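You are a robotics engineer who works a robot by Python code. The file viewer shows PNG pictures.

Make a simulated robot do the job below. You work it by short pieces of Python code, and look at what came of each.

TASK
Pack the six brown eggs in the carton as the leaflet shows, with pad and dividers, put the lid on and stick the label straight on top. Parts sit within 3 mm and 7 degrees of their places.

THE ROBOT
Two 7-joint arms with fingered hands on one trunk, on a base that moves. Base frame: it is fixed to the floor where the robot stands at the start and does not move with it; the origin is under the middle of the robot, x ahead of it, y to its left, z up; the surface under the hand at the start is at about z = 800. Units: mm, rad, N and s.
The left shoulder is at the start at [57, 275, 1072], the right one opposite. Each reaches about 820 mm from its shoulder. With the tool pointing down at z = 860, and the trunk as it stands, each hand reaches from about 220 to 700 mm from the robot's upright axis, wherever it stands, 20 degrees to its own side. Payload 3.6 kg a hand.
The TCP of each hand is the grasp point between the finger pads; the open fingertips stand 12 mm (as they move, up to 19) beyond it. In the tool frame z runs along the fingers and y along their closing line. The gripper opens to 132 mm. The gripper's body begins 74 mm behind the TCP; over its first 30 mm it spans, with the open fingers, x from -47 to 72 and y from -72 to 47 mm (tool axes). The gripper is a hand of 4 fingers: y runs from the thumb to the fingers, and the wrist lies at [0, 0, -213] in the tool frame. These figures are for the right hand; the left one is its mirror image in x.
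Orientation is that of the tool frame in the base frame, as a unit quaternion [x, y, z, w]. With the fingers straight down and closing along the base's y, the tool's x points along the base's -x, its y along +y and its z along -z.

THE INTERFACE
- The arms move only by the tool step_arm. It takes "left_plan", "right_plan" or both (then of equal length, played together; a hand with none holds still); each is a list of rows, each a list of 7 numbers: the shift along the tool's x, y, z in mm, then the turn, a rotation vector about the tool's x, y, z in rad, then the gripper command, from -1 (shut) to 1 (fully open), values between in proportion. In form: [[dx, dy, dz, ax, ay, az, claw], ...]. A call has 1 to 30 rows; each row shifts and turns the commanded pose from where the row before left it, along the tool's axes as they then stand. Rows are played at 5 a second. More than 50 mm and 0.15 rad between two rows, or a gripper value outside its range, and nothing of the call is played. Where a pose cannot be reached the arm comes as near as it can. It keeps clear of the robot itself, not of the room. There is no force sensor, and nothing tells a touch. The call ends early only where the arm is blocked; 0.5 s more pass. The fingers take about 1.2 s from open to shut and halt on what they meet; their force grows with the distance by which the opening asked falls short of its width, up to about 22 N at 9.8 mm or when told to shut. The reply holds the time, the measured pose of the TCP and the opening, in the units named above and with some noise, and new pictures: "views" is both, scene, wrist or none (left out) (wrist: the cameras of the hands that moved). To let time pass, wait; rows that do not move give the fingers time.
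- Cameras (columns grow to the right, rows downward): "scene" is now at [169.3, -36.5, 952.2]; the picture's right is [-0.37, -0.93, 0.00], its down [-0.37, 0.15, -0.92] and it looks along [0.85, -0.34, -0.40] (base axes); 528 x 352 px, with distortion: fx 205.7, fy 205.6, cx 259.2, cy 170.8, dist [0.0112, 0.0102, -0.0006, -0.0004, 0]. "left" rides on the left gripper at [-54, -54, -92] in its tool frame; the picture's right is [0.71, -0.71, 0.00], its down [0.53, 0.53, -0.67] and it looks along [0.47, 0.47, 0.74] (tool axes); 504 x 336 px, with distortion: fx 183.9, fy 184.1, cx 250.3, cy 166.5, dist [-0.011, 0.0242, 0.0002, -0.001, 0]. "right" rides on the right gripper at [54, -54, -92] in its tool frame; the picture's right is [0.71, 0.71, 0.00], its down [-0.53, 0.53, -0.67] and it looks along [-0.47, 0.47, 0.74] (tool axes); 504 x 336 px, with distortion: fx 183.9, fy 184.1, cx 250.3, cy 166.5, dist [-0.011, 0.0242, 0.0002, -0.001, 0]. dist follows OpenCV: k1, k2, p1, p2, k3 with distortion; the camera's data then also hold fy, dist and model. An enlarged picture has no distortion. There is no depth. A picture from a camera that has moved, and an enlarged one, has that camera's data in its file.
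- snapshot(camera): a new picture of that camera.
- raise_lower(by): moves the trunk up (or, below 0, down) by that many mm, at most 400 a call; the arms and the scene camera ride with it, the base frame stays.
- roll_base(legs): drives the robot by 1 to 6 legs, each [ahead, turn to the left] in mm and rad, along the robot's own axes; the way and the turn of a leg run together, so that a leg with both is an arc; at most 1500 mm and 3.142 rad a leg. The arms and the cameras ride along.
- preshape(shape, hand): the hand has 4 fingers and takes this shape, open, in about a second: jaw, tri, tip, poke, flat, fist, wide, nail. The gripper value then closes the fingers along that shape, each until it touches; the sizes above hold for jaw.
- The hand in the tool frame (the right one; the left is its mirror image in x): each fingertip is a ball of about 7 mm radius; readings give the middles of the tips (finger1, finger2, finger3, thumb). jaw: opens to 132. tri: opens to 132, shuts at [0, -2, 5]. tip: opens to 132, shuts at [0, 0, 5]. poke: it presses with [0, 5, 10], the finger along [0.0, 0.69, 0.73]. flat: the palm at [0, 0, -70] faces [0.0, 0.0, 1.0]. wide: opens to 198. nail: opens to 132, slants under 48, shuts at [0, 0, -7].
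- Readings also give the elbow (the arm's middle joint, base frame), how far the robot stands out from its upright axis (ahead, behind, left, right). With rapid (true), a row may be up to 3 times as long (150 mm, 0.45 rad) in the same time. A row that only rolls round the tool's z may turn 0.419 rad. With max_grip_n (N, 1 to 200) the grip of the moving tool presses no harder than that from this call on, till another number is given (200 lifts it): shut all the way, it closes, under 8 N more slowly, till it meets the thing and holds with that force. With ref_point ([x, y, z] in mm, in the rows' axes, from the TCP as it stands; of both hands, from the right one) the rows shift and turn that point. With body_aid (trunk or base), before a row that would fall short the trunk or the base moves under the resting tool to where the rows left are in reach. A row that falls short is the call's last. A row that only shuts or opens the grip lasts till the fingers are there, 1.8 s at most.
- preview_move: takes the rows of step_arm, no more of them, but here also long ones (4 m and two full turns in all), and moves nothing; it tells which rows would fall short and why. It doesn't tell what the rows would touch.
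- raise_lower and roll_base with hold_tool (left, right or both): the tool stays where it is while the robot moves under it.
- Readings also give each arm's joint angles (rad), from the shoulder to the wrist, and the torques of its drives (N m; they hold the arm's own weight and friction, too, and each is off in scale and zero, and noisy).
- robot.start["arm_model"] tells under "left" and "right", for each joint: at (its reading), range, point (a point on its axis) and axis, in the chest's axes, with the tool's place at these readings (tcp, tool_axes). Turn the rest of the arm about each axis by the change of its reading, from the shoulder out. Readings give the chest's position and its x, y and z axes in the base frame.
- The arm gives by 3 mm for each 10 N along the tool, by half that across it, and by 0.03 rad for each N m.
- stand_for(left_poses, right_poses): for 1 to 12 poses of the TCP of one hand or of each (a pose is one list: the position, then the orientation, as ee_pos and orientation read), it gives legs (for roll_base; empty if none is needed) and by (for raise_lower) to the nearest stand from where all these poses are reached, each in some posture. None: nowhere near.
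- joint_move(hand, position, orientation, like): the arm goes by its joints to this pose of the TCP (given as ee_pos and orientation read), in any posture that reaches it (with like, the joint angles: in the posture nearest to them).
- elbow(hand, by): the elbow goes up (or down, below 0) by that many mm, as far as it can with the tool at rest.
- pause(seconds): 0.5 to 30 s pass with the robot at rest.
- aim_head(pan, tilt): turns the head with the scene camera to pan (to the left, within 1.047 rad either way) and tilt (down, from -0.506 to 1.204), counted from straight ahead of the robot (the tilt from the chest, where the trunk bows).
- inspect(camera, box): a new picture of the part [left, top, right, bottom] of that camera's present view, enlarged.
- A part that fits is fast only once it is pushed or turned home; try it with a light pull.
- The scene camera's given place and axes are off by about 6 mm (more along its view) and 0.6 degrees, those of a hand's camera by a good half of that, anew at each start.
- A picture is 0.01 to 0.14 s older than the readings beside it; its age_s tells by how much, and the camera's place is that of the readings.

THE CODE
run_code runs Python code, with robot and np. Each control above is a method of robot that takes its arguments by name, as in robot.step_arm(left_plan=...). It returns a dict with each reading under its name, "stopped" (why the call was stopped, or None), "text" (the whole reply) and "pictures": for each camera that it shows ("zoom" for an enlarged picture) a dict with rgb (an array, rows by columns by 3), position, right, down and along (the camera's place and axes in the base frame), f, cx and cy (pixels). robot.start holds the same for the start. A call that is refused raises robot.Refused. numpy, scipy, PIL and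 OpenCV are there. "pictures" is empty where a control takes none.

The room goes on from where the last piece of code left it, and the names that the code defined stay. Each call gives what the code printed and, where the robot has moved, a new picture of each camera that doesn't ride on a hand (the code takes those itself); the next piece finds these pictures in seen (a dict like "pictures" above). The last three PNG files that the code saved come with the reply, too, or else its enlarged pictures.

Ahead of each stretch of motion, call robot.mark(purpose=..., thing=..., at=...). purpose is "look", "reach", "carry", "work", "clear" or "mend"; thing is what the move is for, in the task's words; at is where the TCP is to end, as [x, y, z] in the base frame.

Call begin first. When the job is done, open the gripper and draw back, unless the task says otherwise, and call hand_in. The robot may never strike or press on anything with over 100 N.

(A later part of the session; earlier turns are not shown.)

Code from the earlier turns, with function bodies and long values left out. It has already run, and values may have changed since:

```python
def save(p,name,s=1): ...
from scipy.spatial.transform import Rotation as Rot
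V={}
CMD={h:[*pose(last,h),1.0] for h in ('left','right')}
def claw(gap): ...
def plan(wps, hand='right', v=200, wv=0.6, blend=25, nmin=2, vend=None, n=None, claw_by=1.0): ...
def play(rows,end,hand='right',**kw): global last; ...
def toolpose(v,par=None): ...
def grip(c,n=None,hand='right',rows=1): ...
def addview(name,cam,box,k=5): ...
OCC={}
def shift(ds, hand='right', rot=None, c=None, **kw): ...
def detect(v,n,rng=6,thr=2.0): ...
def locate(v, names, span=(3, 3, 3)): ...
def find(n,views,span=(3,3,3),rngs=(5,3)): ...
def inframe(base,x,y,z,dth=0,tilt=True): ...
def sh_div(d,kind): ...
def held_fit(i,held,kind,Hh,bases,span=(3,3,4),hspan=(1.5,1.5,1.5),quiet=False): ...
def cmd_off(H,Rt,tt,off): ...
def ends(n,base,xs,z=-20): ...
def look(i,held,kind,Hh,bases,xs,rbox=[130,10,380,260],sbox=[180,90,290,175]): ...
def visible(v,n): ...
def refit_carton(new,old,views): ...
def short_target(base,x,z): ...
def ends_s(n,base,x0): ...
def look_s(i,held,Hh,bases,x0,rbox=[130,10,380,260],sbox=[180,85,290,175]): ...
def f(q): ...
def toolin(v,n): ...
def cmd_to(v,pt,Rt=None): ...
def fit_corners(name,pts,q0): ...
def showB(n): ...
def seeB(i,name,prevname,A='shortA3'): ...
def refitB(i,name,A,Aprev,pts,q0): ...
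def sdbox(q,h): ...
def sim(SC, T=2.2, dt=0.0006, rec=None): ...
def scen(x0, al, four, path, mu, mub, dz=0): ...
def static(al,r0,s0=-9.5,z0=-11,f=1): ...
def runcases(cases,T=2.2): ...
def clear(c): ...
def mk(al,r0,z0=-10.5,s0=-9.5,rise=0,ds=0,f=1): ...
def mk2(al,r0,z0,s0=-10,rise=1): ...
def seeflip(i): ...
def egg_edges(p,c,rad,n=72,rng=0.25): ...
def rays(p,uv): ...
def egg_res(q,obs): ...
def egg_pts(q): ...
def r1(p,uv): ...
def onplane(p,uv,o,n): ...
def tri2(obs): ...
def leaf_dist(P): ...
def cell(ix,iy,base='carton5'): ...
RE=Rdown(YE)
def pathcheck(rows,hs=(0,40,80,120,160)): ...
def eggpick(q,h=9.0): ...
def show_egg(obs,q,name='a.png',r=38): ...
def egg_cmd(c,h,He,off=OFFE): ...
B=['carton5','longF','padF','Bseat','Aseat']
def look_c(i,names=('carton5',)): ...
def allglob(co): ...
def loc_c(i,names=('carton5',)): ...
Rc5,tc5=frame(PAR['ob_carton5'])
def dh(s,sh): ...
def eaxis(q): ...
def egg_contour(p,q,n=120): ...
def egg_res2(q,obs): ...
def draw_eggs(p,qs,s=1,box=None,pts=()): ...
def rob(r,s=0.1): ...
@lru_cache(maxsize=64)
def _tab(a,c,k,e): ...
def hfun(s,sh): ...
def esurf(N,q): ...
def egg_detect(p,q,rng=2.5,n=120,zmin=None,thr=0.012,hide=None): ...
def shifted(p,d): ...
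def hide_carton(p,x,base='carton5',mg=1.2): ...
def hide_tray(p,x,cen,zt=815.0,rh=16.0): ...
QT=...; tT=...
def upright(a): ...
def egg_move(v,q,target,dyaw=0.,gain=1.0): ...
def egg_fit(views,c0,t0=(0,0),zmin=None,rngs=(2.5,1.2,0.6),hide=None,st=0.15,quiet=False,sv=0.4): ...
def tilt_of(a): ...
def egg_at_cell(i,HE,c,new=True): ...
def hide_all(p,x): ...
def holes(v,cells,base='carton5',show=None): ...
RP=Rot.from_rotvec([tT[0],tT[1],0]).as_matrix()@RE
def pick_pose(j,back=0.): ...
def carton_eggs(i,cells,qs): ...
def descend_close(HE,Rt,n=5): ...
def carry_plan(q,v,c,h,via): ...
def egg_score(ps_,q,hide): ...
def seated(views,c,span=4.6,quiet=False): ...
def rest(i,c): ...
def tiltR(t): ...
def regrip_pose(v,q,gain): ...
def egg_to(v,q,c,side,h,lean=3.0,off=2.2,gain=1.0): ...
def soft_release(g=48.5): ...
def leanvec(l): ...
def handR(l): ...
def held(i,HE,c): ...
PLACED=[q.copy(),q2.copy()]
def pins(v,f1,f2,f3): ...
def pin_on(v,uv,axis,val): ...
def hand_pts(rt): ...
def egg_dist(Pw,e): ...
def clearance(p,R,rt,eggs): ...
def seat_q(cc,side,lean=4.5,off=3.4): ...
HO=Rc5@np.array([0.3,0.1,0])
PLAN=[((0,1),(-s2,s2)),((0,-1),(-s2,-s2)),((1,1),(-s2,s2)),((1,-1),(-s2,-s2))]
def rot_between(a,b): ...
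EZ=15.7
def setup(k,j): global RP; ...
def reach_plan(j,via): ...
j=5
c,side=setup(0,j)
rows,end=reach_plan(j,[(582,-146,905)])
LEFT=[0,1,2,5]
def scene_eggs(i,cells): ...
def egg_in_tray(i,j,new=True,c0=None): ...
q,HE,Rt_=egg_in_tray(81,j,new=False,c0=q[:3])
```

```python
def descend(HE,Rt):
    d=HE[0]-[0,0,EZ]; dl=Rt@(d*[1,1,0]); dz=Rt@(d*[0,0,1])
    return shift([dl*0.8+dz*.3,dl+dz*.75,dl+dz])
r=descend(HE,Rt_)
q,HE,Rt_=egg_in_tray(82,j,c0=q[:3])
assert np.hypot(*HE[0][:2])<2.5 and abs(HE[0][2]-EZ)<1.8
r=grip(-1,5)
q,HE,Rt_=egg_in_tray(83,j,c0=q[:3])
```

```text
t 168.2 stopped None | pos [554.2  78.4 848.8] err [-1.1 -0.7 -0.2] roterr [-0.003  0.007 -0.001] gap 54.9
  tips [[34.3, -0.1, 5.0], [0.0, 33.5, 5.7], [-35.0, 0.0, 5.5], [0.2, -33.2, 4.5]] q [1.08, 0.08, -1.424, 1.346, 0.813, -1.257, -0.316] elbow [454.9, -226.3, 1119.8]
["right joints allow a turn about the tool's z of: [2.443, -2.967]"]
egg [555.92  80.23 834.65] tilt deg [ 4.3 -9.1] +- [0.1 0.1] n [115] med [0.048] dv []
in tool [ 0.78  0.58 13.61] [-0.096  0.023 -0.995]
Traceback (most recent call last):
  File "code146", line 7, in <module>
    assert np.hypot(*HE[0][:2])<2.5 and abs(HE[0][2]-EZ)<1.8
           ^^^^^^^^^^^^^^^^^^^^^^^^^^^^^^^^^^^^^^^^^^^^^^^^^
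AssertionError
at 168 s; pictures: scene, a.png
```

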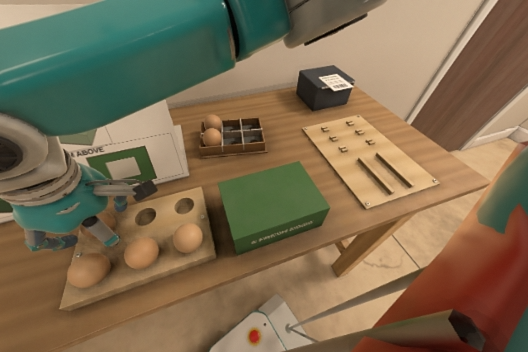

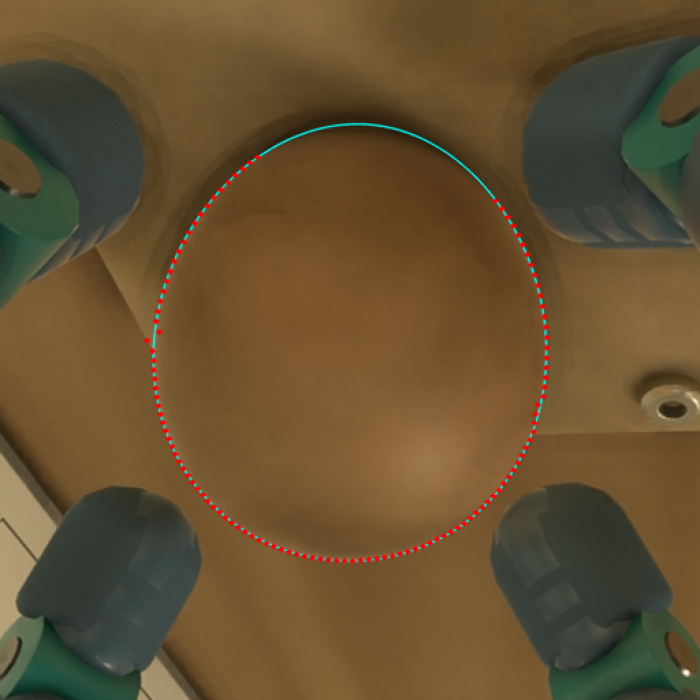

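```python
def trim_close(HE,Rt,n=5):
    d=(HE[0]-[0,0,EZ])*0.8; p,R,_=CMD['right']
    return play([list(d)+[0,0,0,-1.0],[0,0,0,0,0,0,-1.0]],[p+R@d,R,-1.0],max_grip_n=n)
r=trim_close(HE,Rt_)
q,HE,Rt_=egg_in_tray(83,j,c0=q[:3])
def carry_plan(q,v,c,side,h,via,off=1.2):
    pc,Rc_=egg_to(v,q,c,side,h,lean=4.5,off=off); pt,Rt=toolpose(v); cm=V[v][0]['cmd']
    pc=pc+(pt-cm[0])-np.array([-1.7,-0.5,1.3]); p0,R0=CMD['right'][:2]; ax_=eaxis(q)
    wps=[(p0+ax_*20,None,None),(p0+ax_*20+[0,-4,40],None,None)]+[(np.array(w,float),Rc_,None) for w in via]+[(pc+[-8,2,54],Rc_,None),(pc+[0,0,28],None,None),(pc,None,None)]
    rows,end=plan(wps,v=170,blend=13); print(pathcheck(rows,hs=(0,50,100,150,213))); print(robot.preview_move(right_plan=rows)['text'][:40]); return rows,end
rows,end=carry_plan(q,'R83',c+HO,side,14,[(572,-122,912),(612,-182,912)])
```

```text
t 169.0 stopped None | pos [552.4  78.9 850.6] err [-1.8 -0.3  0.1] roterr [-0.     0.006 -0.003] gap 35.9
  tips [[26.2, -0.2, 5.2], [-0.4, 25.6, 5.8], [-25.8, -0.1, 5.6], [-0.8, -24.7, 4.5]] q [1.082, 0.082, -1.422, 1.354, 0.813, -1.264, -0.311] elbow [458.4, -228.8, 1120.2]
["right joints allow a turn about the tool's z of: [2.443, -2.967]"]
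egg [556.39  80.3  835.34] tilt deg [ 4.2 -9.2] +- [0.1 0.1] n [84] med [0.042] dv []
in tool [ 0.48  0.08 15.6 ] [-0.095  0.022 -0.995]
[[ 553   79  858  106    0]
 [ 551   77  875  114    0]
 [ 551   75  900  125    0]
 [ 553   55  910  123    0]
 [ 556   25  911  114    0]
 [ 559   -4  911  104    0]
 [ 563  -34  911   94    0]
 [ 566  -63  911   85    0]
 [ 569  -92  912   78    0]
 [ 573 -121  912   79    0]
 [ 588 -147  912   81    0]
 [ 605 -171  912   90    0]
 [ 625 -192  911  101    0]
 [ 649 -210  910  113    0]
 [ 666 -222  903  122    0]
 [ 672 -224  885  124    0]
 [ 674 -225  870  125    0]
 [ 674 -225  860  125    0]
 [ 674 -225  855  125    0]]
every row is in reach
right fingertips a
at 169 s; pictures: scene, a.png
```

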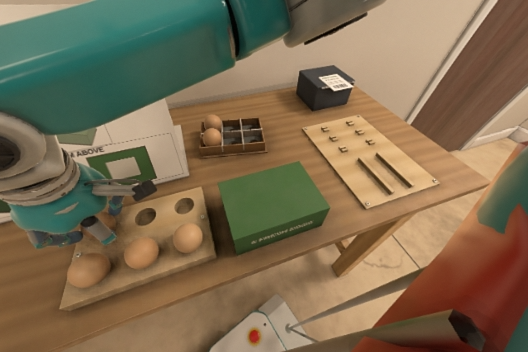

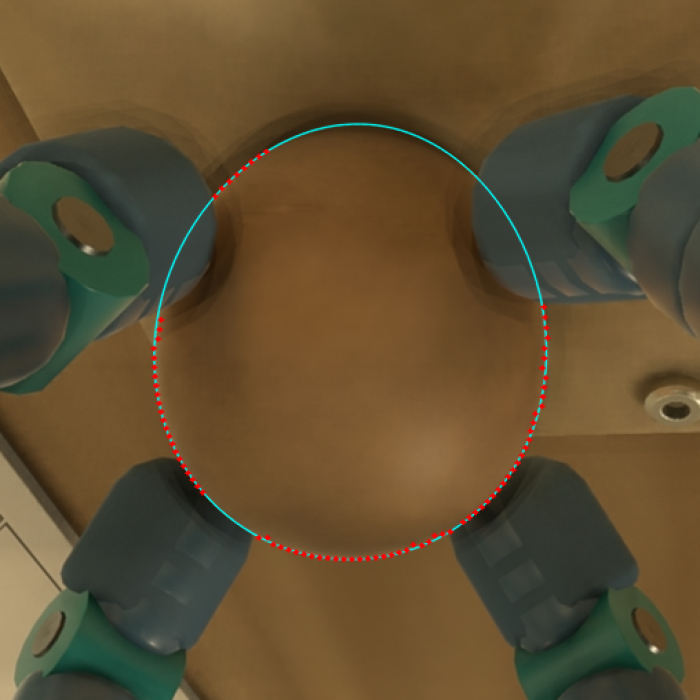

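```python
r=robot.snapshot(camera='right'); print(r['t'],r['right_finger_gap'],r['right_fingertips'])
```

```text
Traceback (most recent call last):
  File "code148", line 2, in <module>
    r=robot.snapshot(camera='right'); print(r['t'],r['right_finger_gap'],r['right_fingertips'])
                                            ~^^^^^
KeyError: 't'
at 169 s; pictures: none, as the robot has not moved
```

```python
r=grip(-1,5)
T=np.array(r['right_fingertips']); rad=np.linalg.norm(T[:,:2],axis=1).mean(); print(rad)
assert 22.5<rad<25.2
robot.mark(purpose='carry',thing='egg 3',at=[float(c[0]),float(c[1]),847.])
r=play(rows,end)
q,HE=held(84,HE,c); save(V['S84'][0],'b.png',2)
```

```text
t 169.7 stopped None | pos [552.5  78.6 850.5] err [-1.7 -0.6 -0. ] roterr [-0.     0.006 -0.003] gap 34.5
  tips [[25.1, 0.4, 5.4], [0.2, 24.7, 6.6], [-23.9, 0.0, 4.6], [-0.1, -23.3, 5.2]] q [1.082, 0.082, -1.422, 1.354, 0.813, -1.262, -0.311] elbow [458.4, -228.8, 1120.2]
["right joints allow a turn about the tool's z of: [2.443, -2.967]"]
24.251052835818452
t 173.8 stopped None | pos [ 673.2 -225.5  855.2] err [-0.6 -0.7  0.5] roterr [0.    0.001 0.001] gap 34.0
  tips [[25.1, 0.4, 5.4], [0.6, 24.6, 5.6], [-24.2, 0.1, 5.7], [-0.1, -23.3, 5.2]] q [1.019, 0.658, -1.243, 1.227, 1.276, -1.251, -1.117] elbow [450.5, -401.8, 1160.7]
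["right joints allow a turn about the tool's z of: [4.887, -1.92]"]
R84 [ 1.665  0.094 -0.536 -0.001 -0.002  0.   ]
S84 [-0.272  0.446 -0.296 -0.001 -0.     0.001]
egg [ 671.53 -224.99  839.03] tilt deg [-1.6  4.4] +- [0.2 0.2] n [87, 84] med [0.045, 0.049] dv [[0.34, -0.29, -0.18]]
in tool [ 0.75 -0.13 16.58] [-0.105  0.028 -0.994] true-cmd [-1.91 -0.38  0.9 ] 
centre in cell [-0.37  0.71 12.61] at pad level [ 1.26 -0.77]
   lean (carton axes) [-3.4  3.2] m16 [ 0.61 -0.18] mid [-0.1   0.47]
at 174 s; pictures: scene, a.png, b.png
```

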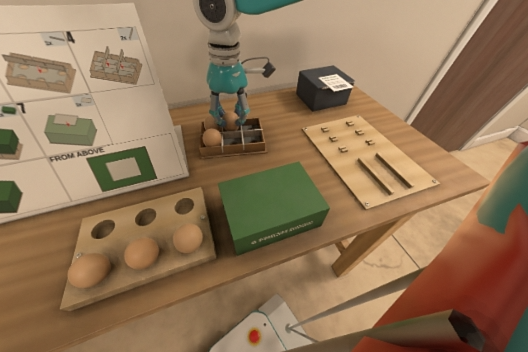

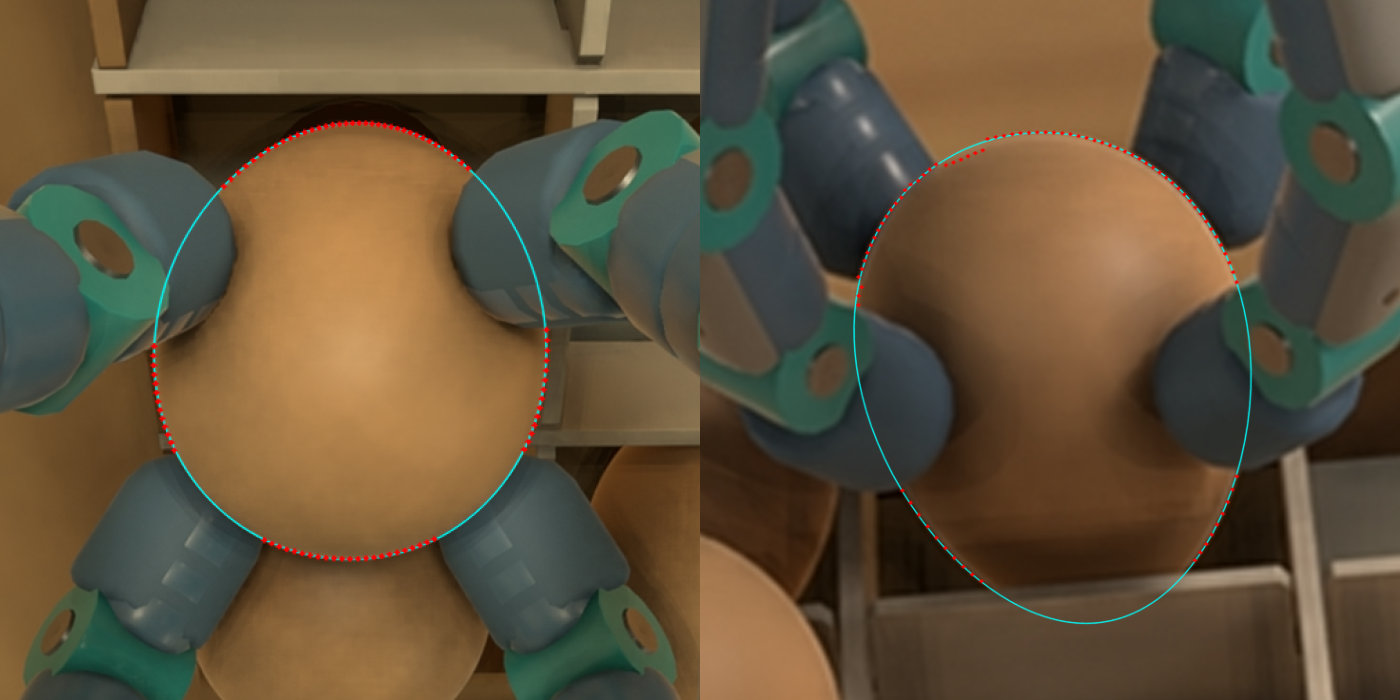

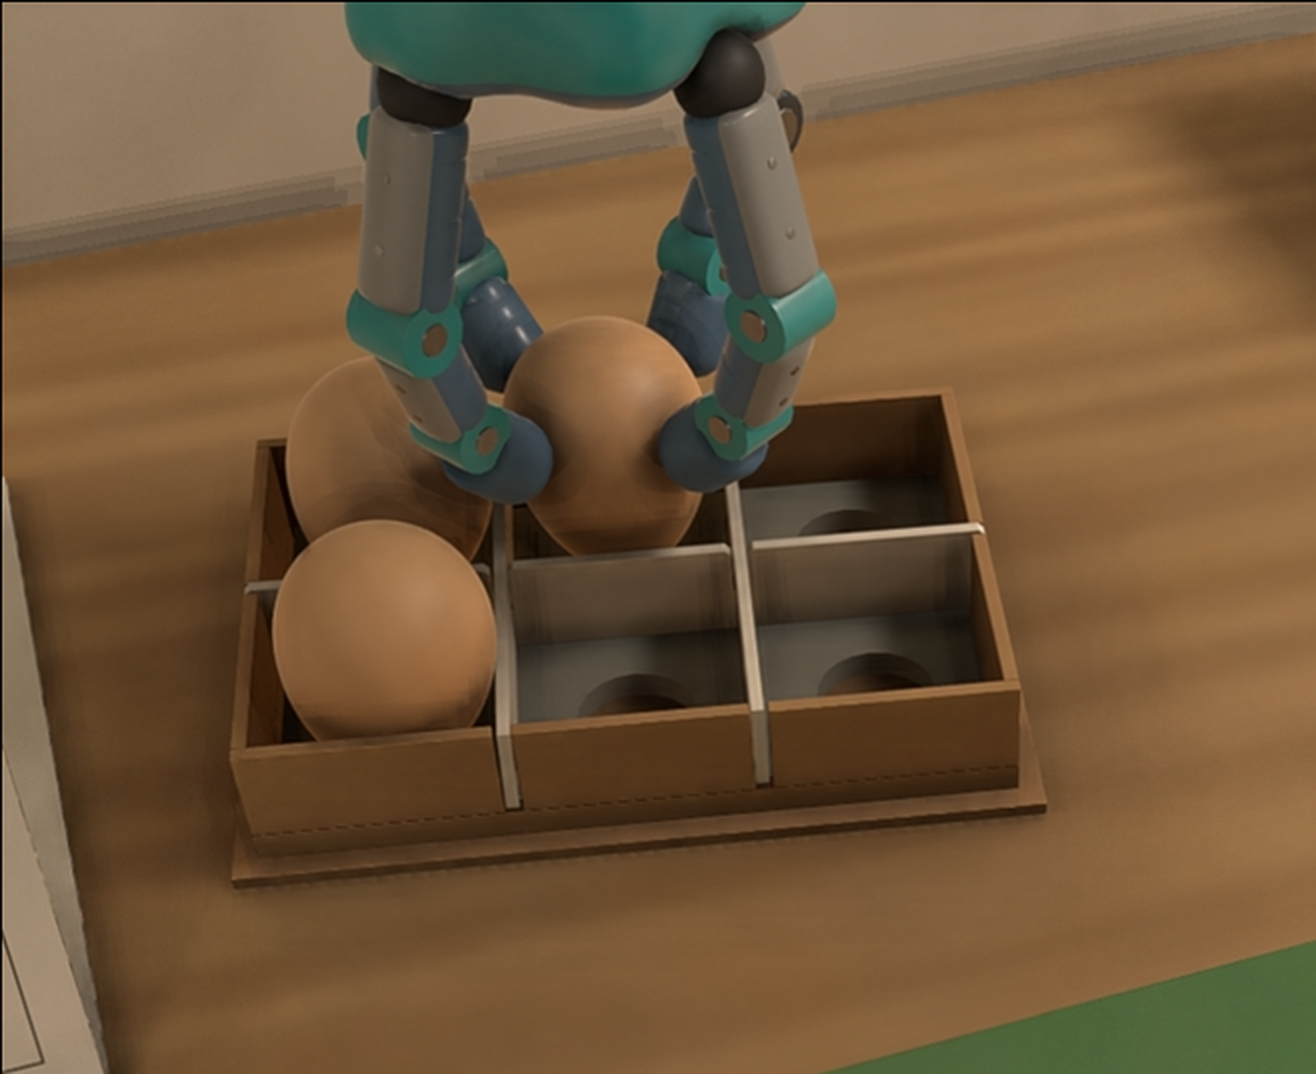

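```python
def lower_egg(v,q,c,side,off=3.2,h=5.3):
    pc,Rc_=egg_to(v,q,c+HO,side,h,lean=4.5,off=off,gain=0.8); p0,R0=CMD['right'][:2]; d=pc-p0
    rows=[]; p,R=p0,R0
    for pn in (p0+d*[.5,.5,.3],p0+d*[.9,.9,.65],p0+d*[1,1,.9],pc):
        rows.append(list(R.T@(pn-p))+list(Rot.from_matrix(R.T@Rc_).as_rotvec())+[-1.0]); p,R=pn,Rc_
    return play(rows,[pc,Rc_,-1.0])
side=np.array([-0.76,0.65])
r=lower_egg('R84',q,c,side)
q,HE=held(85,HE,c); holes('R85',[(1,1),(1,-1)])
```

```text
t 174.9 stopped None | pos [ 675.2 -225.7  848.8] err [-0.7 -1.8  1.4] roterr [0.001 0.004 0.001] gap 34.0
  tips [[25.1, 0.4, 5.4], [0.6, 24.6, 5.6], [-24.2, 0.1, 5.7], [-0.1, -23.3, 5.2]] q [1.016, 0.639, -1.244, 1.196, 1.272, -1.241, -1.129] elbow [450.8, -398.9, 1158.5]
["right joints allow a turn about the tool's z of: [4.887, -1.92]"]
R85 [ 1.631  1.125  0.268 -0.001 -0.001 -0.   ]
S85 [-0.312  0.364 -0.281 -0.001 -0.001  0.001]
egg [ 673.52 -223.08  832.26] tilt deg [-1.4  4.4] +- [0.2 0.2] n [87, 74] med [0.041, 0.048] dv [[0.13, -0.1, -0.02]]
in tool [ 0.77 -0.16 16.54] [-0.105  0.025 -0.994] true-cmd [-1.97  0.64  1.41] 
centre in cell [-2.97  1.6   5.84] at pad level [-1.41  0.06]
   lean (carton axes) [-3.3  3.3] m16 [-2.03  0.68] mid [-2.71  1.34]
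R85 (1, 1) [ 0.33  0.31 11.91] 96 0.039
R85 (1, -1) [ 0.6   0.27 11.91] 96 0.044
at 175 s; pictures: scene, a.png
```

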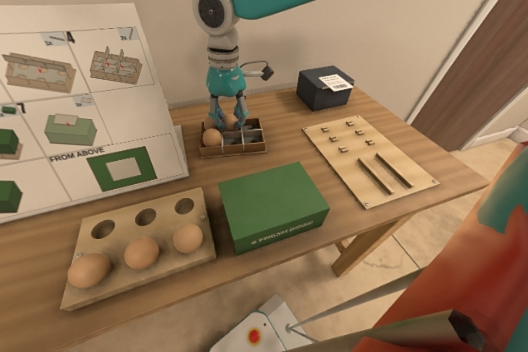

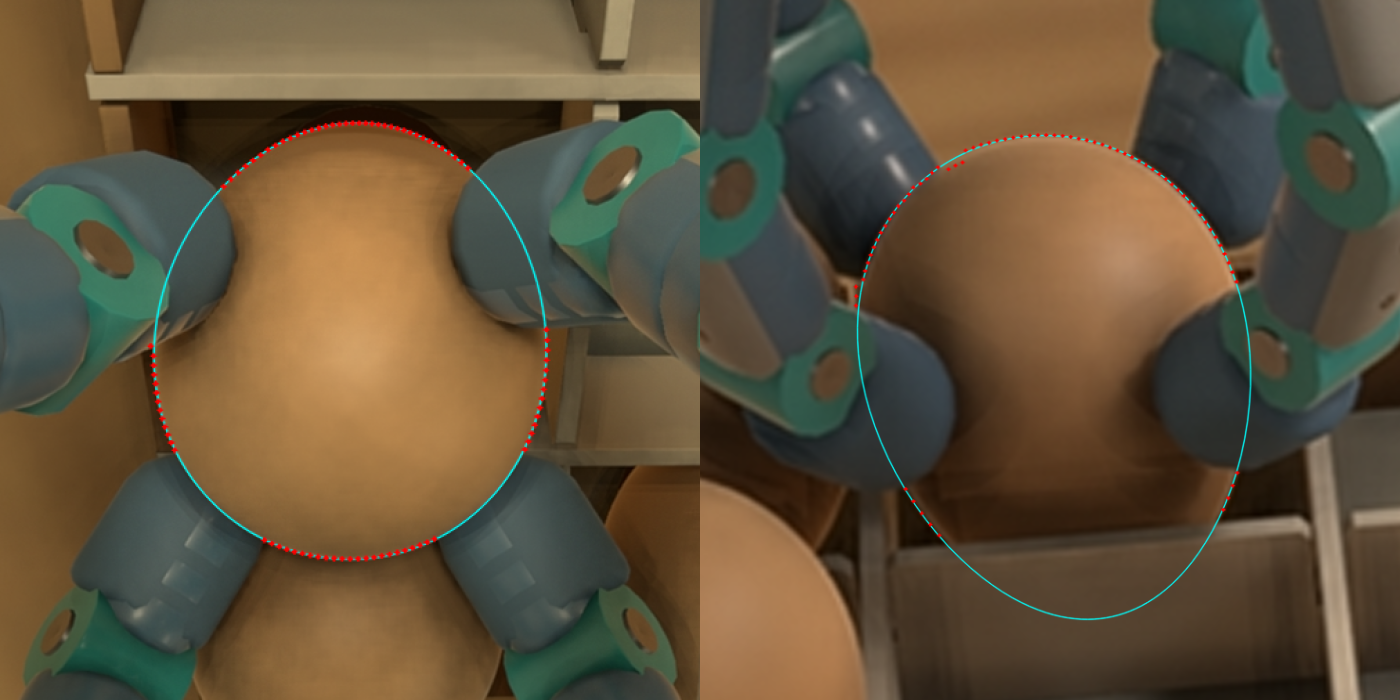

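```python
d=Rc5@np.array([0.6,0.8,-0.35]); r=shift([d])
q,HE=held(86,HE,c)
pt,Rt_=toolpose('R86'); print('clearance at release',clearance(pt,Rt_,29.5,PLACED))
```

```text
t 175.3 stopped None | pos [ 676.7 -226.2  847.9] err [ 0.3 -1.4  0.8] roterr [0.001 0.004 0.001] gap 34.0
  tips [[25.1, 0.4, 5.4], [0.6, 24.6, 5.6], [-24.2, 0.1, 5.7], [-0.1, -23.3, 5.2]] q [1.016, 0.639, -1.244, 1.196, 1.272, -1.241, -1.133] elbow [456.7, -396.7, 1158.5]
["right joints allow a turn about the tool's z of: [4.887, -1.92]"]
R86 [ 2.008  0.478  0.559 -0.001 -0.    -0.001]
S86 [-0.304  0.357 -0.328 -0.001 -0.001  0.001]
egg [ 673.59 -223.59  832.26] tilt deg [-1.5  4.5] +- [0.2 0.2] n [88, 72] med [0.041, 0.047] dv [[0.1, -0.04, -0.11]]
in tool [ 0.76 -0.13 16.58] [-0.106  0.026 -0.994] true-cmd [-2.32  1.    1.79] 
centre in cell [-2.56  1.9   5.84] at pad level [-0.96  0.36]
   lean (carton axes) [-3.4  3.3] m16 [-1.6   0.98] mid [-2.29  1.65]
clearance at release (np.float64(1.3503748419362651), np.float64(6.167649894328406))
at 175 s; pictures: scene, a.png
```

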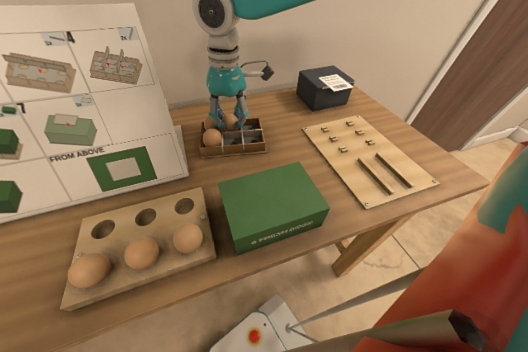

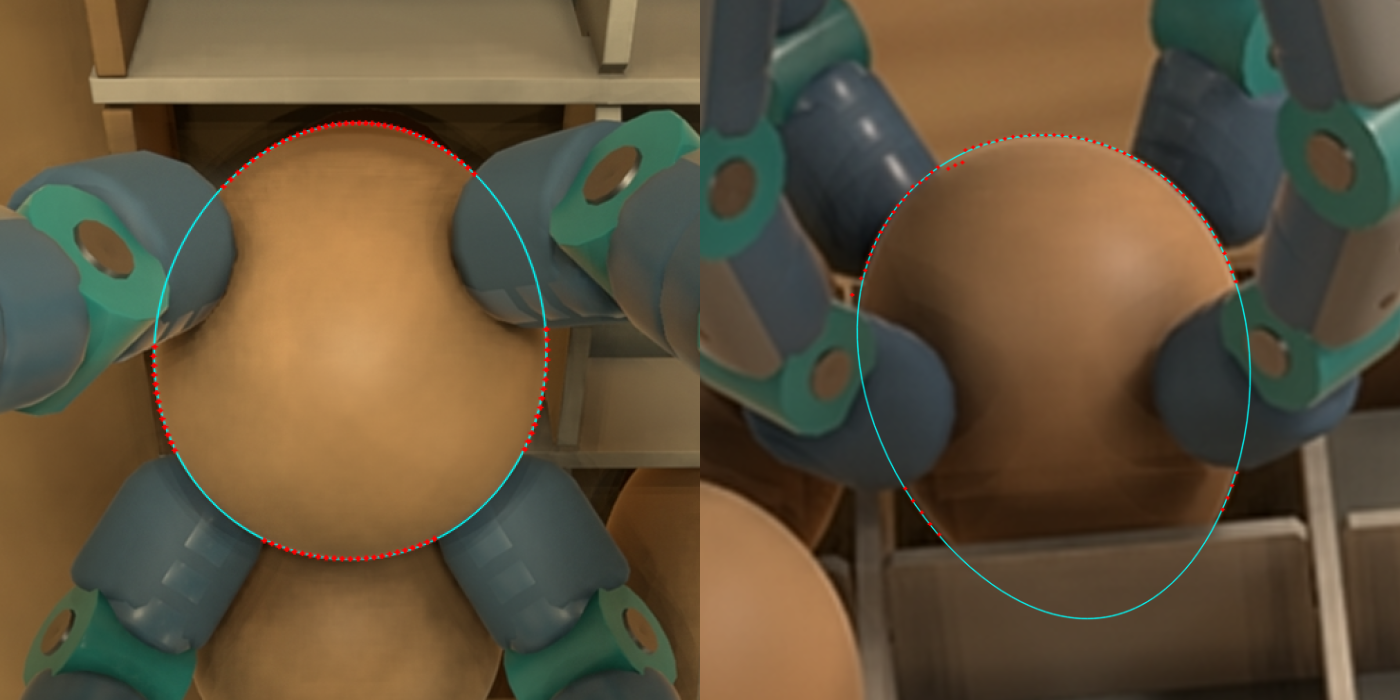

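```python
robot.mark(purpose='clear',thing='egg 3',at=[float(c[0]),float(c[1]),880.])
r=soft_release(45.5)
q=rest(87,c); save(V['R87'][0],'b.png'); holes('R87',[(1,1),(1,-1)])
```

```text
t 176.9 stopped None | pos [ 676.2 -226.6  847.4] err [-0.2 -1.8  0.3] roterr [0.001 0.004 0.001] gap 43.9
  tips [[28.4, 0.1, 5.1], [0.1, 30.0, 4.7], [-30.5, 0.0, 5.2], [-0.2, -28.9, 6.7]] q [1.014, 0.641, -1.244, 1.197, 1.272, -1.241, -1.131] elbow [456.7, -396.7, 1158.5]
["right joints allow a turn about the tool's z of: [4.887, -1.92]"]
R87 [ 1.475 -0.353 -0.496 -0.    -0.002 -0.   ]
S87 [-0.305  0.298 -0.272 -0.001 -0.001  0.001]
egg [ 675.1  -223.8   832.02] tilt deg [-1.6  6.8] +- [0.2 0.2] n [126, 80] med [0.031, 0.051] dv [[0.16, -0.02, -0.2]]
   centre in cell [-3.07  3.34  5.6 ] lean (carton axes) deg [-4.5  5.3] total 6.9 tip curvature centre [-1.42  1.41] mid [-2.72  2.92]
   in tool [-1.18 -0.35 16.29]
R87 (1, 1) [ 0.4   0.46 11.91] 96 0.03
R87 (1, -1) [ 0.68  0.39 11.92] 96 0.042
at 177 s; pictures: scene, a.png, b.png
```

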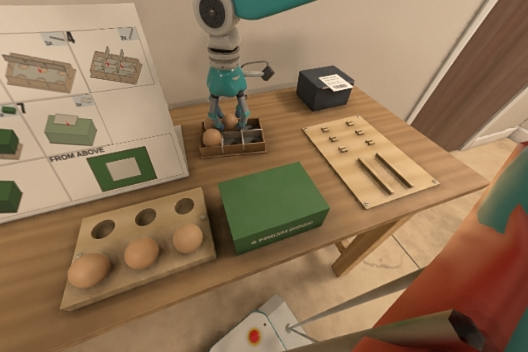

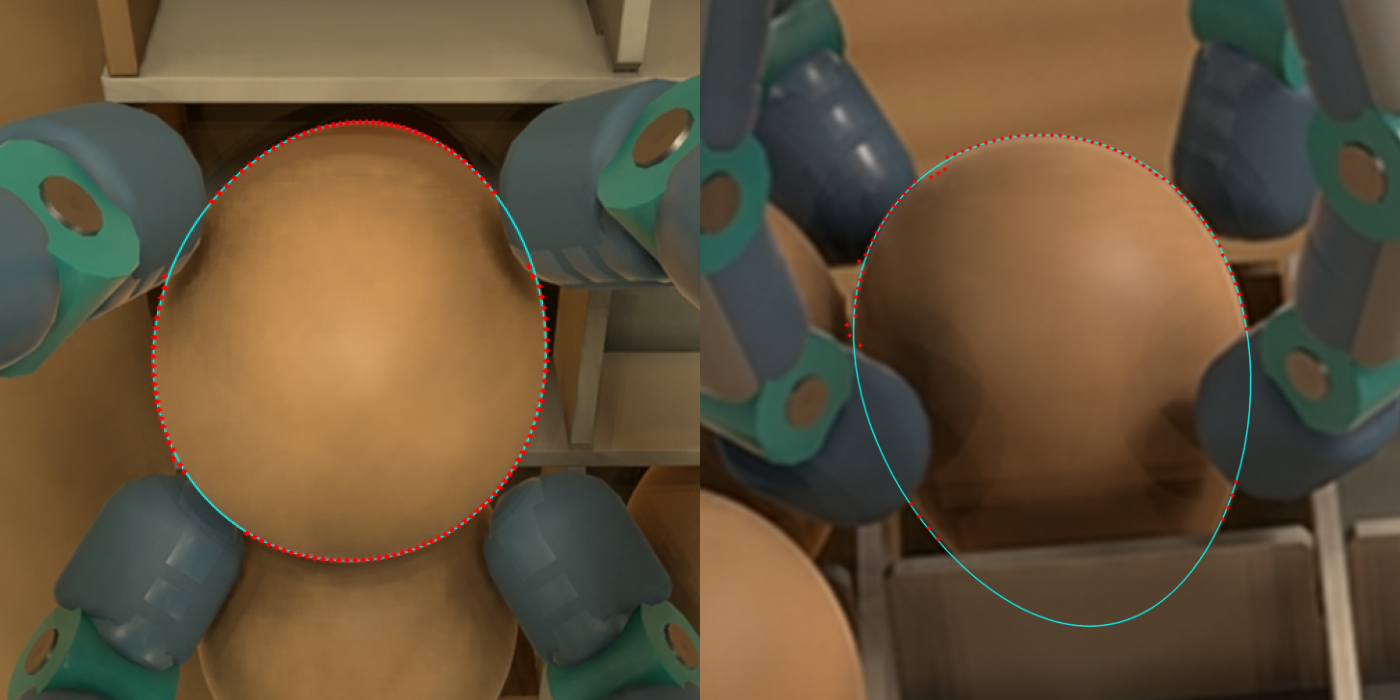

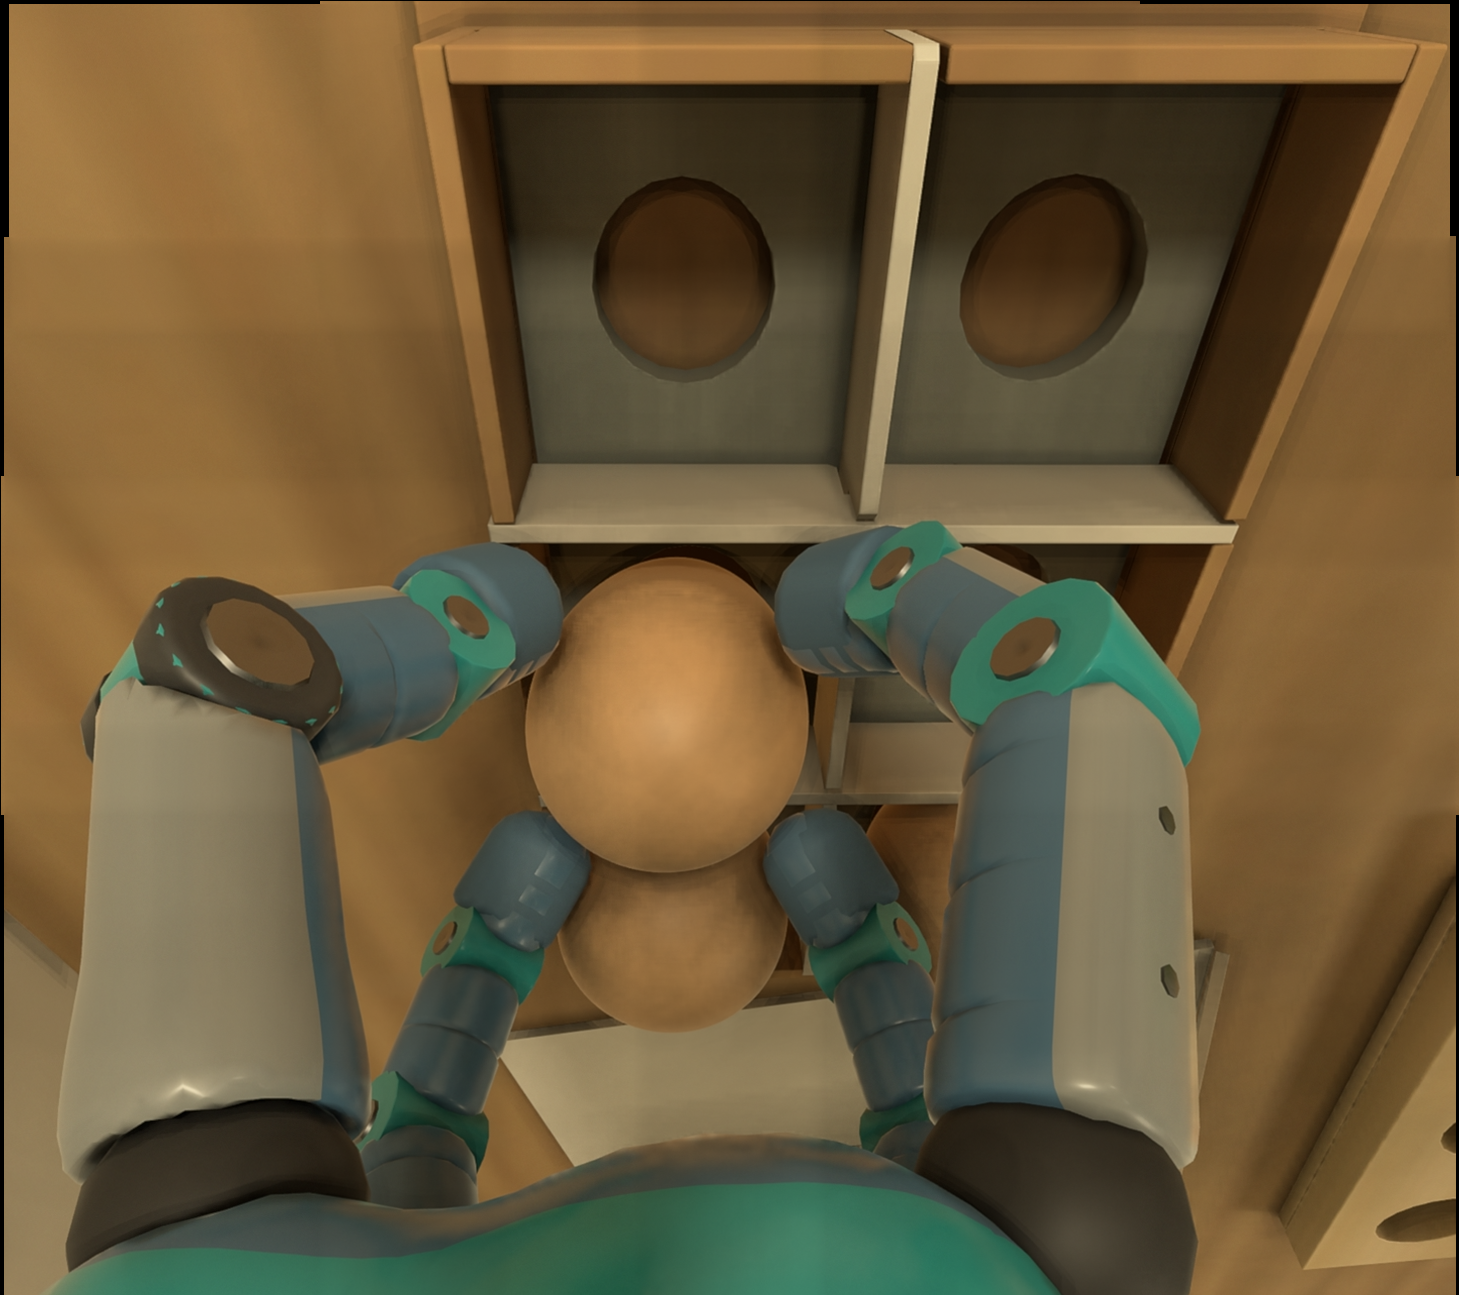

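```python
PLACED.append(q.copy()); LEFT.remove(5); HO=Rc5@np.array([0.55,0.3,0])
j=2; c,side=setup(1,j); OFFP=np.array([-2.0,-1.0,1.0])
rows,end=reach_plan(j,[(575,-135,905)])
print(clearance(QT[j][:3]-RP[:,2]*EZ,RP,34.5,[QT[k] for k in LEFT if k!=j]))
robot.mark(purpose='reach',thing='egg 4',at=[float(x) for x in pick_pose(j)])
r=play(rows,end)
q,HE,Rt_=egg_in_tray(88,j)
scene_eggs(88,[(-1,1),(-1,-1),(0,1)])
```

```text
[[ 676 -225  857  124   45]
 [ 673 -225  879  125   46]
 [ 655 -222  902  125   54]
 [ 631 -197  904  105   54]
 [ 608 -171  904   88   55]
 [ 584 -145  905   81   55]
 [ 566 -115  905   81   56]
 [ 551  -83  904   91   56]
 [ 536  -51  904  109   56]
 [ 522  -20  904  130   56]
 [ 507   12  903  150   56]
 [ 492   44  903  170   56]
 [ 481   69  902  185   56]
 [ 480   82  889  183   56]
 [ 482   89  877  178   56]
 [ 483   92  872  176   56]]
every row is in reach
right fingertips a
(np.float64(7.932011408159752), np.float64(2.4051451376524255))
t 180.4 stopped None | pos [482.1  90.3 871.3] err [-0.9 -2.  -0.3] roterr [-0.002  0.005  0.003] gap 53.8
  tips [[33.3, -0.6, 5.6], [-0.3, 33.9, 4.3], [-33.1, 0.2, 4.7], [-0.1, -33.9, 5.4]] q [1.033, 0.093, -1.395, 1.567, 0.833, -1.365, -0.216] elbow [451.1, -236.1, 1108.7]
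["right joints allow a turn about the tool's z of: [2.094, -3.142]"]
egg [488.35  98.86 835.68] tilt deg [ 4.3 -9.1] +- [0.1 0.1] n [124] med [0.05] dv []
in tool [-1.93  0.96 37.86] [-0.02   0.1   -0.995]
(-1, 1)
   centre in cell [3.45 3.91 5.31] lean (carton axes) deg [5.4 5.2] total 7.5 tip curvature centre [1.46 2.02] mid [3.02 3.5 ]
(-1, -1)
   centre in cell [ 3.36 -0.86  4.52] lean (carton axes) deg [ 7.2 -2.9] total 7.8 tip curvature centre [0.73 0.21] mid [ 2.8  -0.63]
(0, 1)
   centre in cell [-3.14  3.29  5.47] lean (carton axes) deg [-5.2  3.8] total 6.4 tip curvature centre [-1.25  1.9 ] mid [-2.73  2.99]
at 180 s; pictures: scene, a.png, b.png
```

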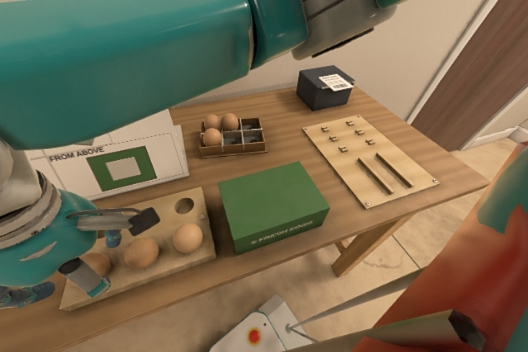

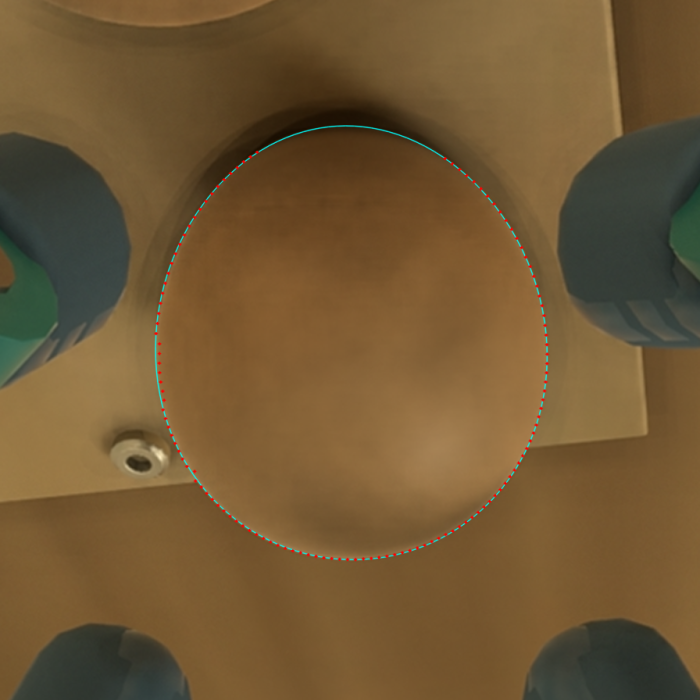

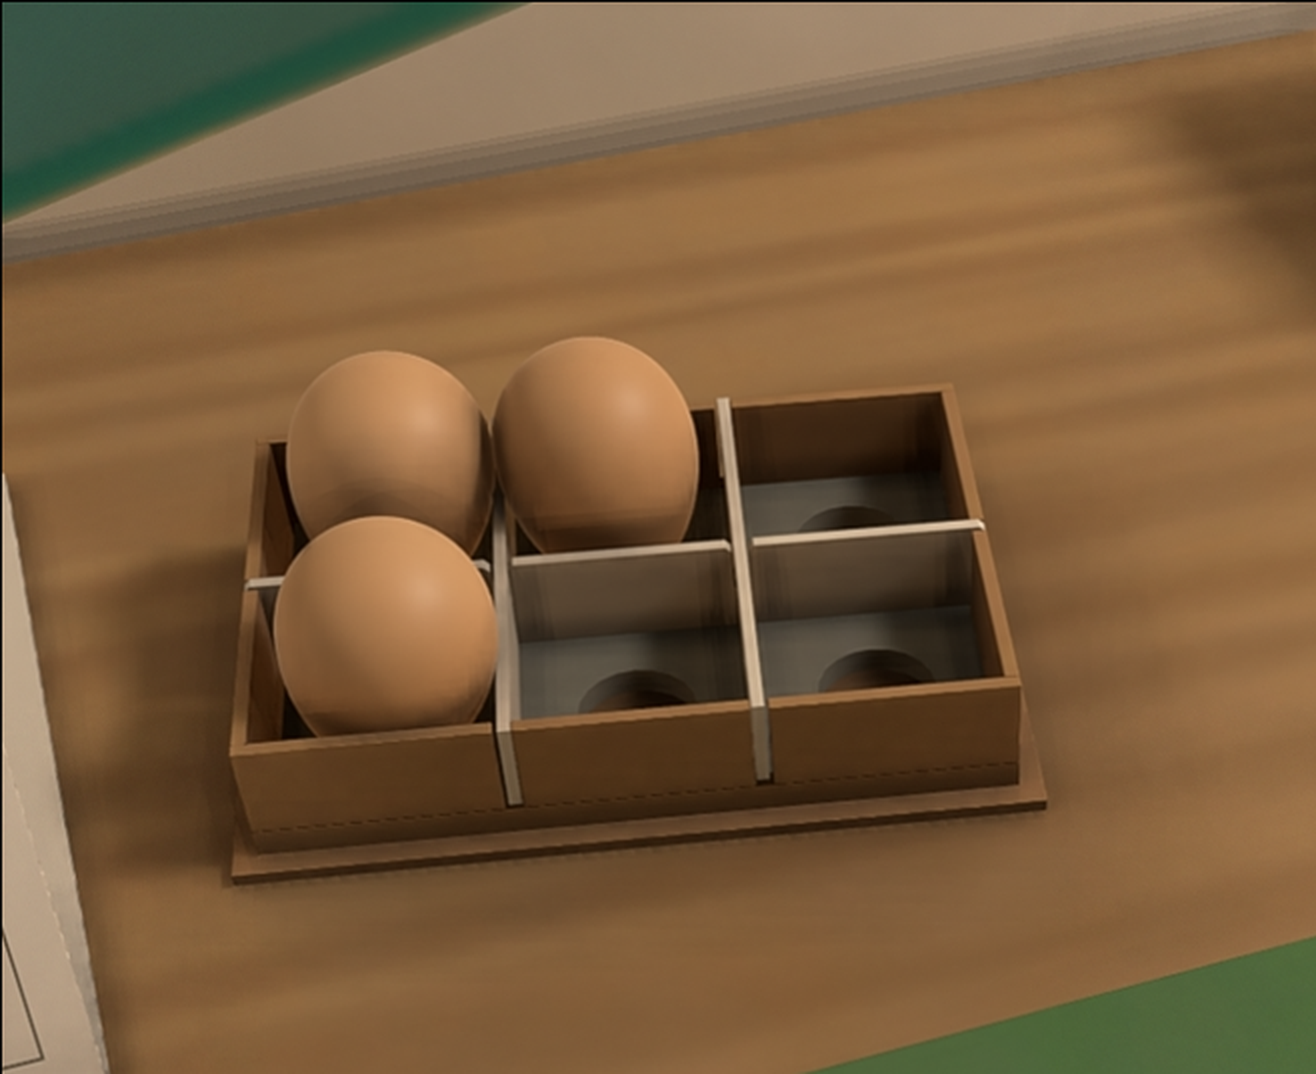

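```python
EZ=16.2
r=descend(HE,Rt_)
q,HE,Rt_=egg_in_tray(89,j,c0=q[:3]); EZ=15.7
assert np.hypot(*HE[0][:2])<2.5 and abs(HE[0][2]-EZ)<2.0
r=grip(-1,5)
q,HE,Rt_=egg_in_tray(90,j,c0=q[:3])
HO=Rc5@np.array([0.1,0.0,0])
rows,end=carry_plan(q,'R90',c+HO,side,14,[(560,-120,912)])
```

```text
t 181.3 stopped None | pos [486.4  96.6 852.3] err [-1.3 -1.   1.3] roterr [-0.004  0.005  0.   ] gap 53.8
  tips [[33.3, -0.6, 5.6], [-0.3, 33.9, 4.3], [-33.1, 0.2, 4.7], [-0.1, -33.9, 5.4]] q [1.014, 0.063, -1.414, 1.491, 0.815, -1.318, -0.244] elbow [442.7, -226.3, 1100.1]
["right joints allow a turn about the tool's z of: [2.094, -3.142]"]
egg [489.04 101.28 833.47] tilt deg [ 4.3 -9.1] +- [0.1 0.1] n [114] med [0.051] dv []
in tool [-0.25  0.07 18.45] [-0.02   0.101 -0.995]
Traceback (most recent call last):
  File "code154", line 5, in <module>
    assert np.hypot(*HE[0][:2])<2.5 and abs(HE[0][2]-EZ)<2.0
           ^^^^^^^^^^^^^^^^^^^^^^^^^^^^^^^^^^^^^^^^^^^^^^^^^
AssertionError
at 181 s; pictures: scene, a.png
```

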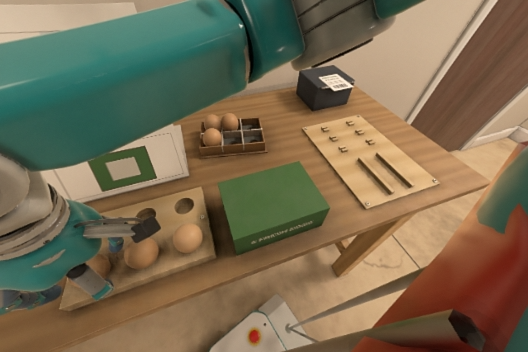

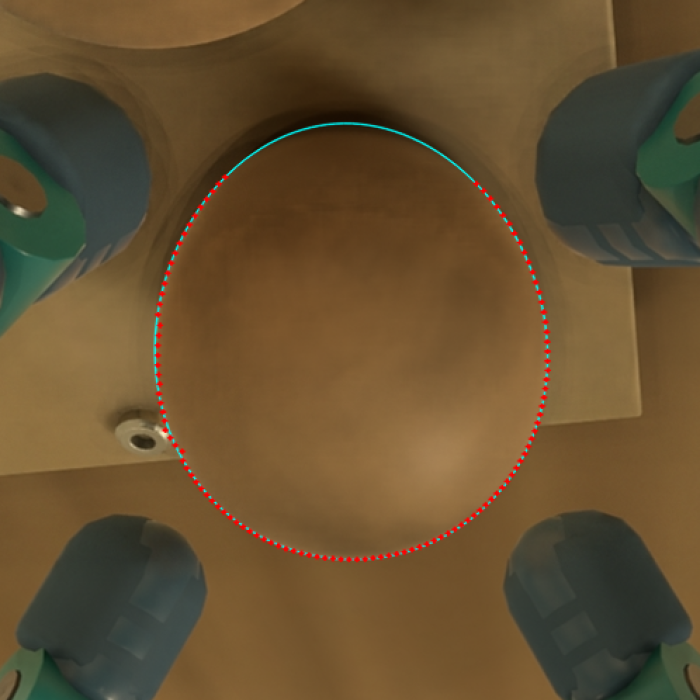

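```python
def trim_close(d,n=5):
    d=np.array(d,float); p,R,_=CMD['right']
    return play([list(d)+[0,0,0,CMD['right'][2]],[0,0,0,0,0,0,-1.0]],[p+R@d,R,-1.0],max_grip_n=n)
r=trim_close([0.4,-0.5,1.4])
q,HE,Rt_=egg_in_tray(90,j,c0=q[:3]+[-1,-1,2])
T=np.array(r['right_fingertips']); print(np.linalg.norm(T[:,:2],axis=1).mean())
HO=Rc5@np.array([0.1,0.0,0])
rows,end=carry_plan(q,'R90',c+HO,side,14,[(560,-120,912)])
```

```text
t 182.9 stopped None | pos [486.   95.4 850.9] err [-1.7 -1.8  1.4] roterr [-0.002  0.004  0.003] gap 35.0
  tips [[22.8, 0.0, 5.1], [0.2, 25.3, 5.9], [-24.6, -0.3, 4.8], [0.5, -21.4, 5.0]] q [1.012, 0.063, -1.417, 1.485, 0.813, -1.312, -0.246] elbow [443.0, -225.5, 1101.6]
["right joints allow a turn about the tool's z of: [2.094, -3.142]"]
egg [488.34 100.42 835.36] tilt deg [ 4.2 -9.2] +- [0.1 0.1] n [72] med [0.007] dv []
in tool [-0.72  1.   15.34] [-0.019  0.101 -0.995]
23.527115006579095
[[ 486   97  858  168    0]
 [ 485   95  875  176    0]
 [ 485   92  901  187    0]
 [ 492   70  909  179    0]
 [ 503   41  910  163    0]
 [ 513   12  910  148    0]
 [ 523  -17  911  132    0]
 [ 533  -45  911  116    0]
 [ 544  -74  911  101    0]
 [ 554 -103  912   92    0]
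 [ 567 -130  912   88    0]
 [ 586 -154  910   88    0]
 [ 604 -179  909   97    0]
 [ 620 -198  905  109    0]
 [ 627 -202  887  111    0]
 [ 628 -203  871  112    0]
 [ 628 -203  860  112    0]
 [ 628 -203  854  112    0]]
every row is in reach
right fingertips a
at 183 s; pictures: scene, a.png
```

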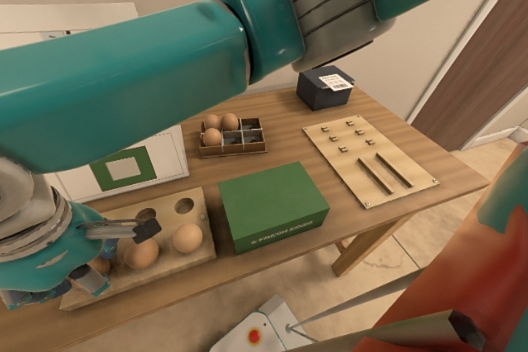

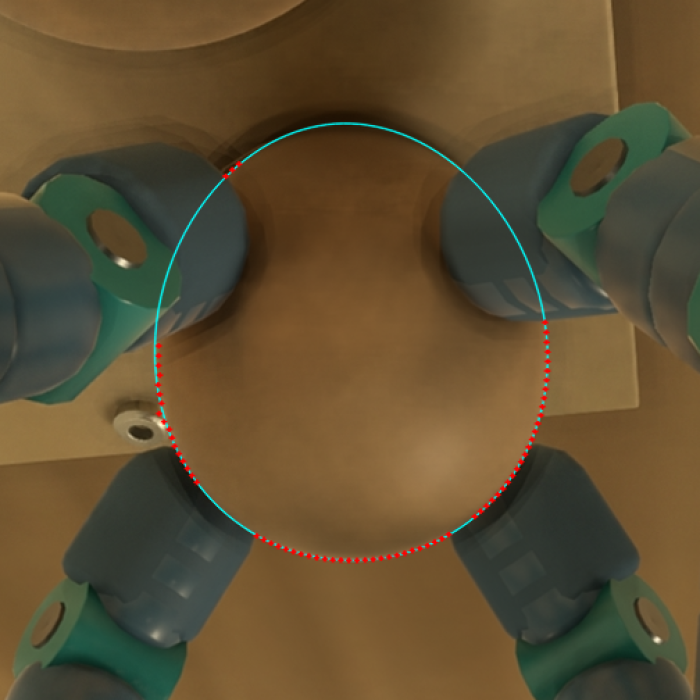

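```python
rows,end=carry_plan(q,'R90',c+HO,side,14,[(560,-120,912)],off=0.5)
robot.mark(purpose='carry',thing='egg 4',at=[float(c[0]),float(c[1]),847.])
r=play(rows,end)
q,HE=held(91,HE,c); save(V['S91'][0],'b.png',2); holes('R91',[(1,1),(1,-1)])
```

```text
[[ 486   97  858  169    0]
 [ 485   95  875  176    0]
 [ 485   92  902  187    0]
 [ 492   69  909  179    0]
 [ 503   41  910  163    0]
 [ 513   12  910  147    0]
 [ 523  -17  911  132    0]
 [ 533  -46  911  116    0]
 [ 544  -74  911  101    0]
 [ 554 -103  912   92    0]
 [ 568 -130  912   88    0]
 [ 586 -155  910   88    0]
 [ 604 -179  909   97    0]
 [ 620 -199  905  109    0]
 [ 627 -203  887  112    0]
 [ 629 -203  871  113    0]
 [ 629 -203  860  113    0]
 [ 629 -203  854  113    0]]
every row is in reach
right fingertips a
t 187.2 stopped None | pos [ 626.3 -204.8  855.2] err [-2.4 -1.4  0.8] roterr [-0.001  0.004 -0.003] gap 34.4
  tips [[22.8, 0.0, 5.1], [0.2, 25.3, 5.9], [-24.6, -0.3, 4.8], [0.5, -21.4, 5.0]] q [0.97, 0.703, -1.248, 1.464, 1.196, -1.288, -0.923] elbow [445.1, -419.4, 1151.5]
["right joints allow a turn about the tool's z of: [4.712, -2.094]"]
R91 [ 1.507 -0.428  0.223  0.001 -0.    -0.   ]
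S91 [-0.22   0.451 -0.189 -0.001 -0.001  0.001]
egg [ 626.26 -201.06  839.12] tilt deg [-6.6  0. ] +- [0.2 0.2] n [87, 87] med [0.008, 0.003] dv [[0.3, -0.32, -0.08]]
in tool [-0.89  1.23 16.03] [-0.054  0.129 -0.99 ] true-cmd [-3.09  0.48  0.69] 
centre in cell [-0.76 -2.05 12.7 ] at pad level [ 2.   -0.64]
   lean (carton axes) [-5.9 -3. ] m16 [ 0.9 -1.2] mid [-0.3  -1.81]
R91 (1, 1) [ 0.38  0.45 11.92] 96 0.033
R91 (1, -1) [ 0.67  0.4  11.91] 96 0.045
at 187 s; pictures: scene, a.png, b.png
```

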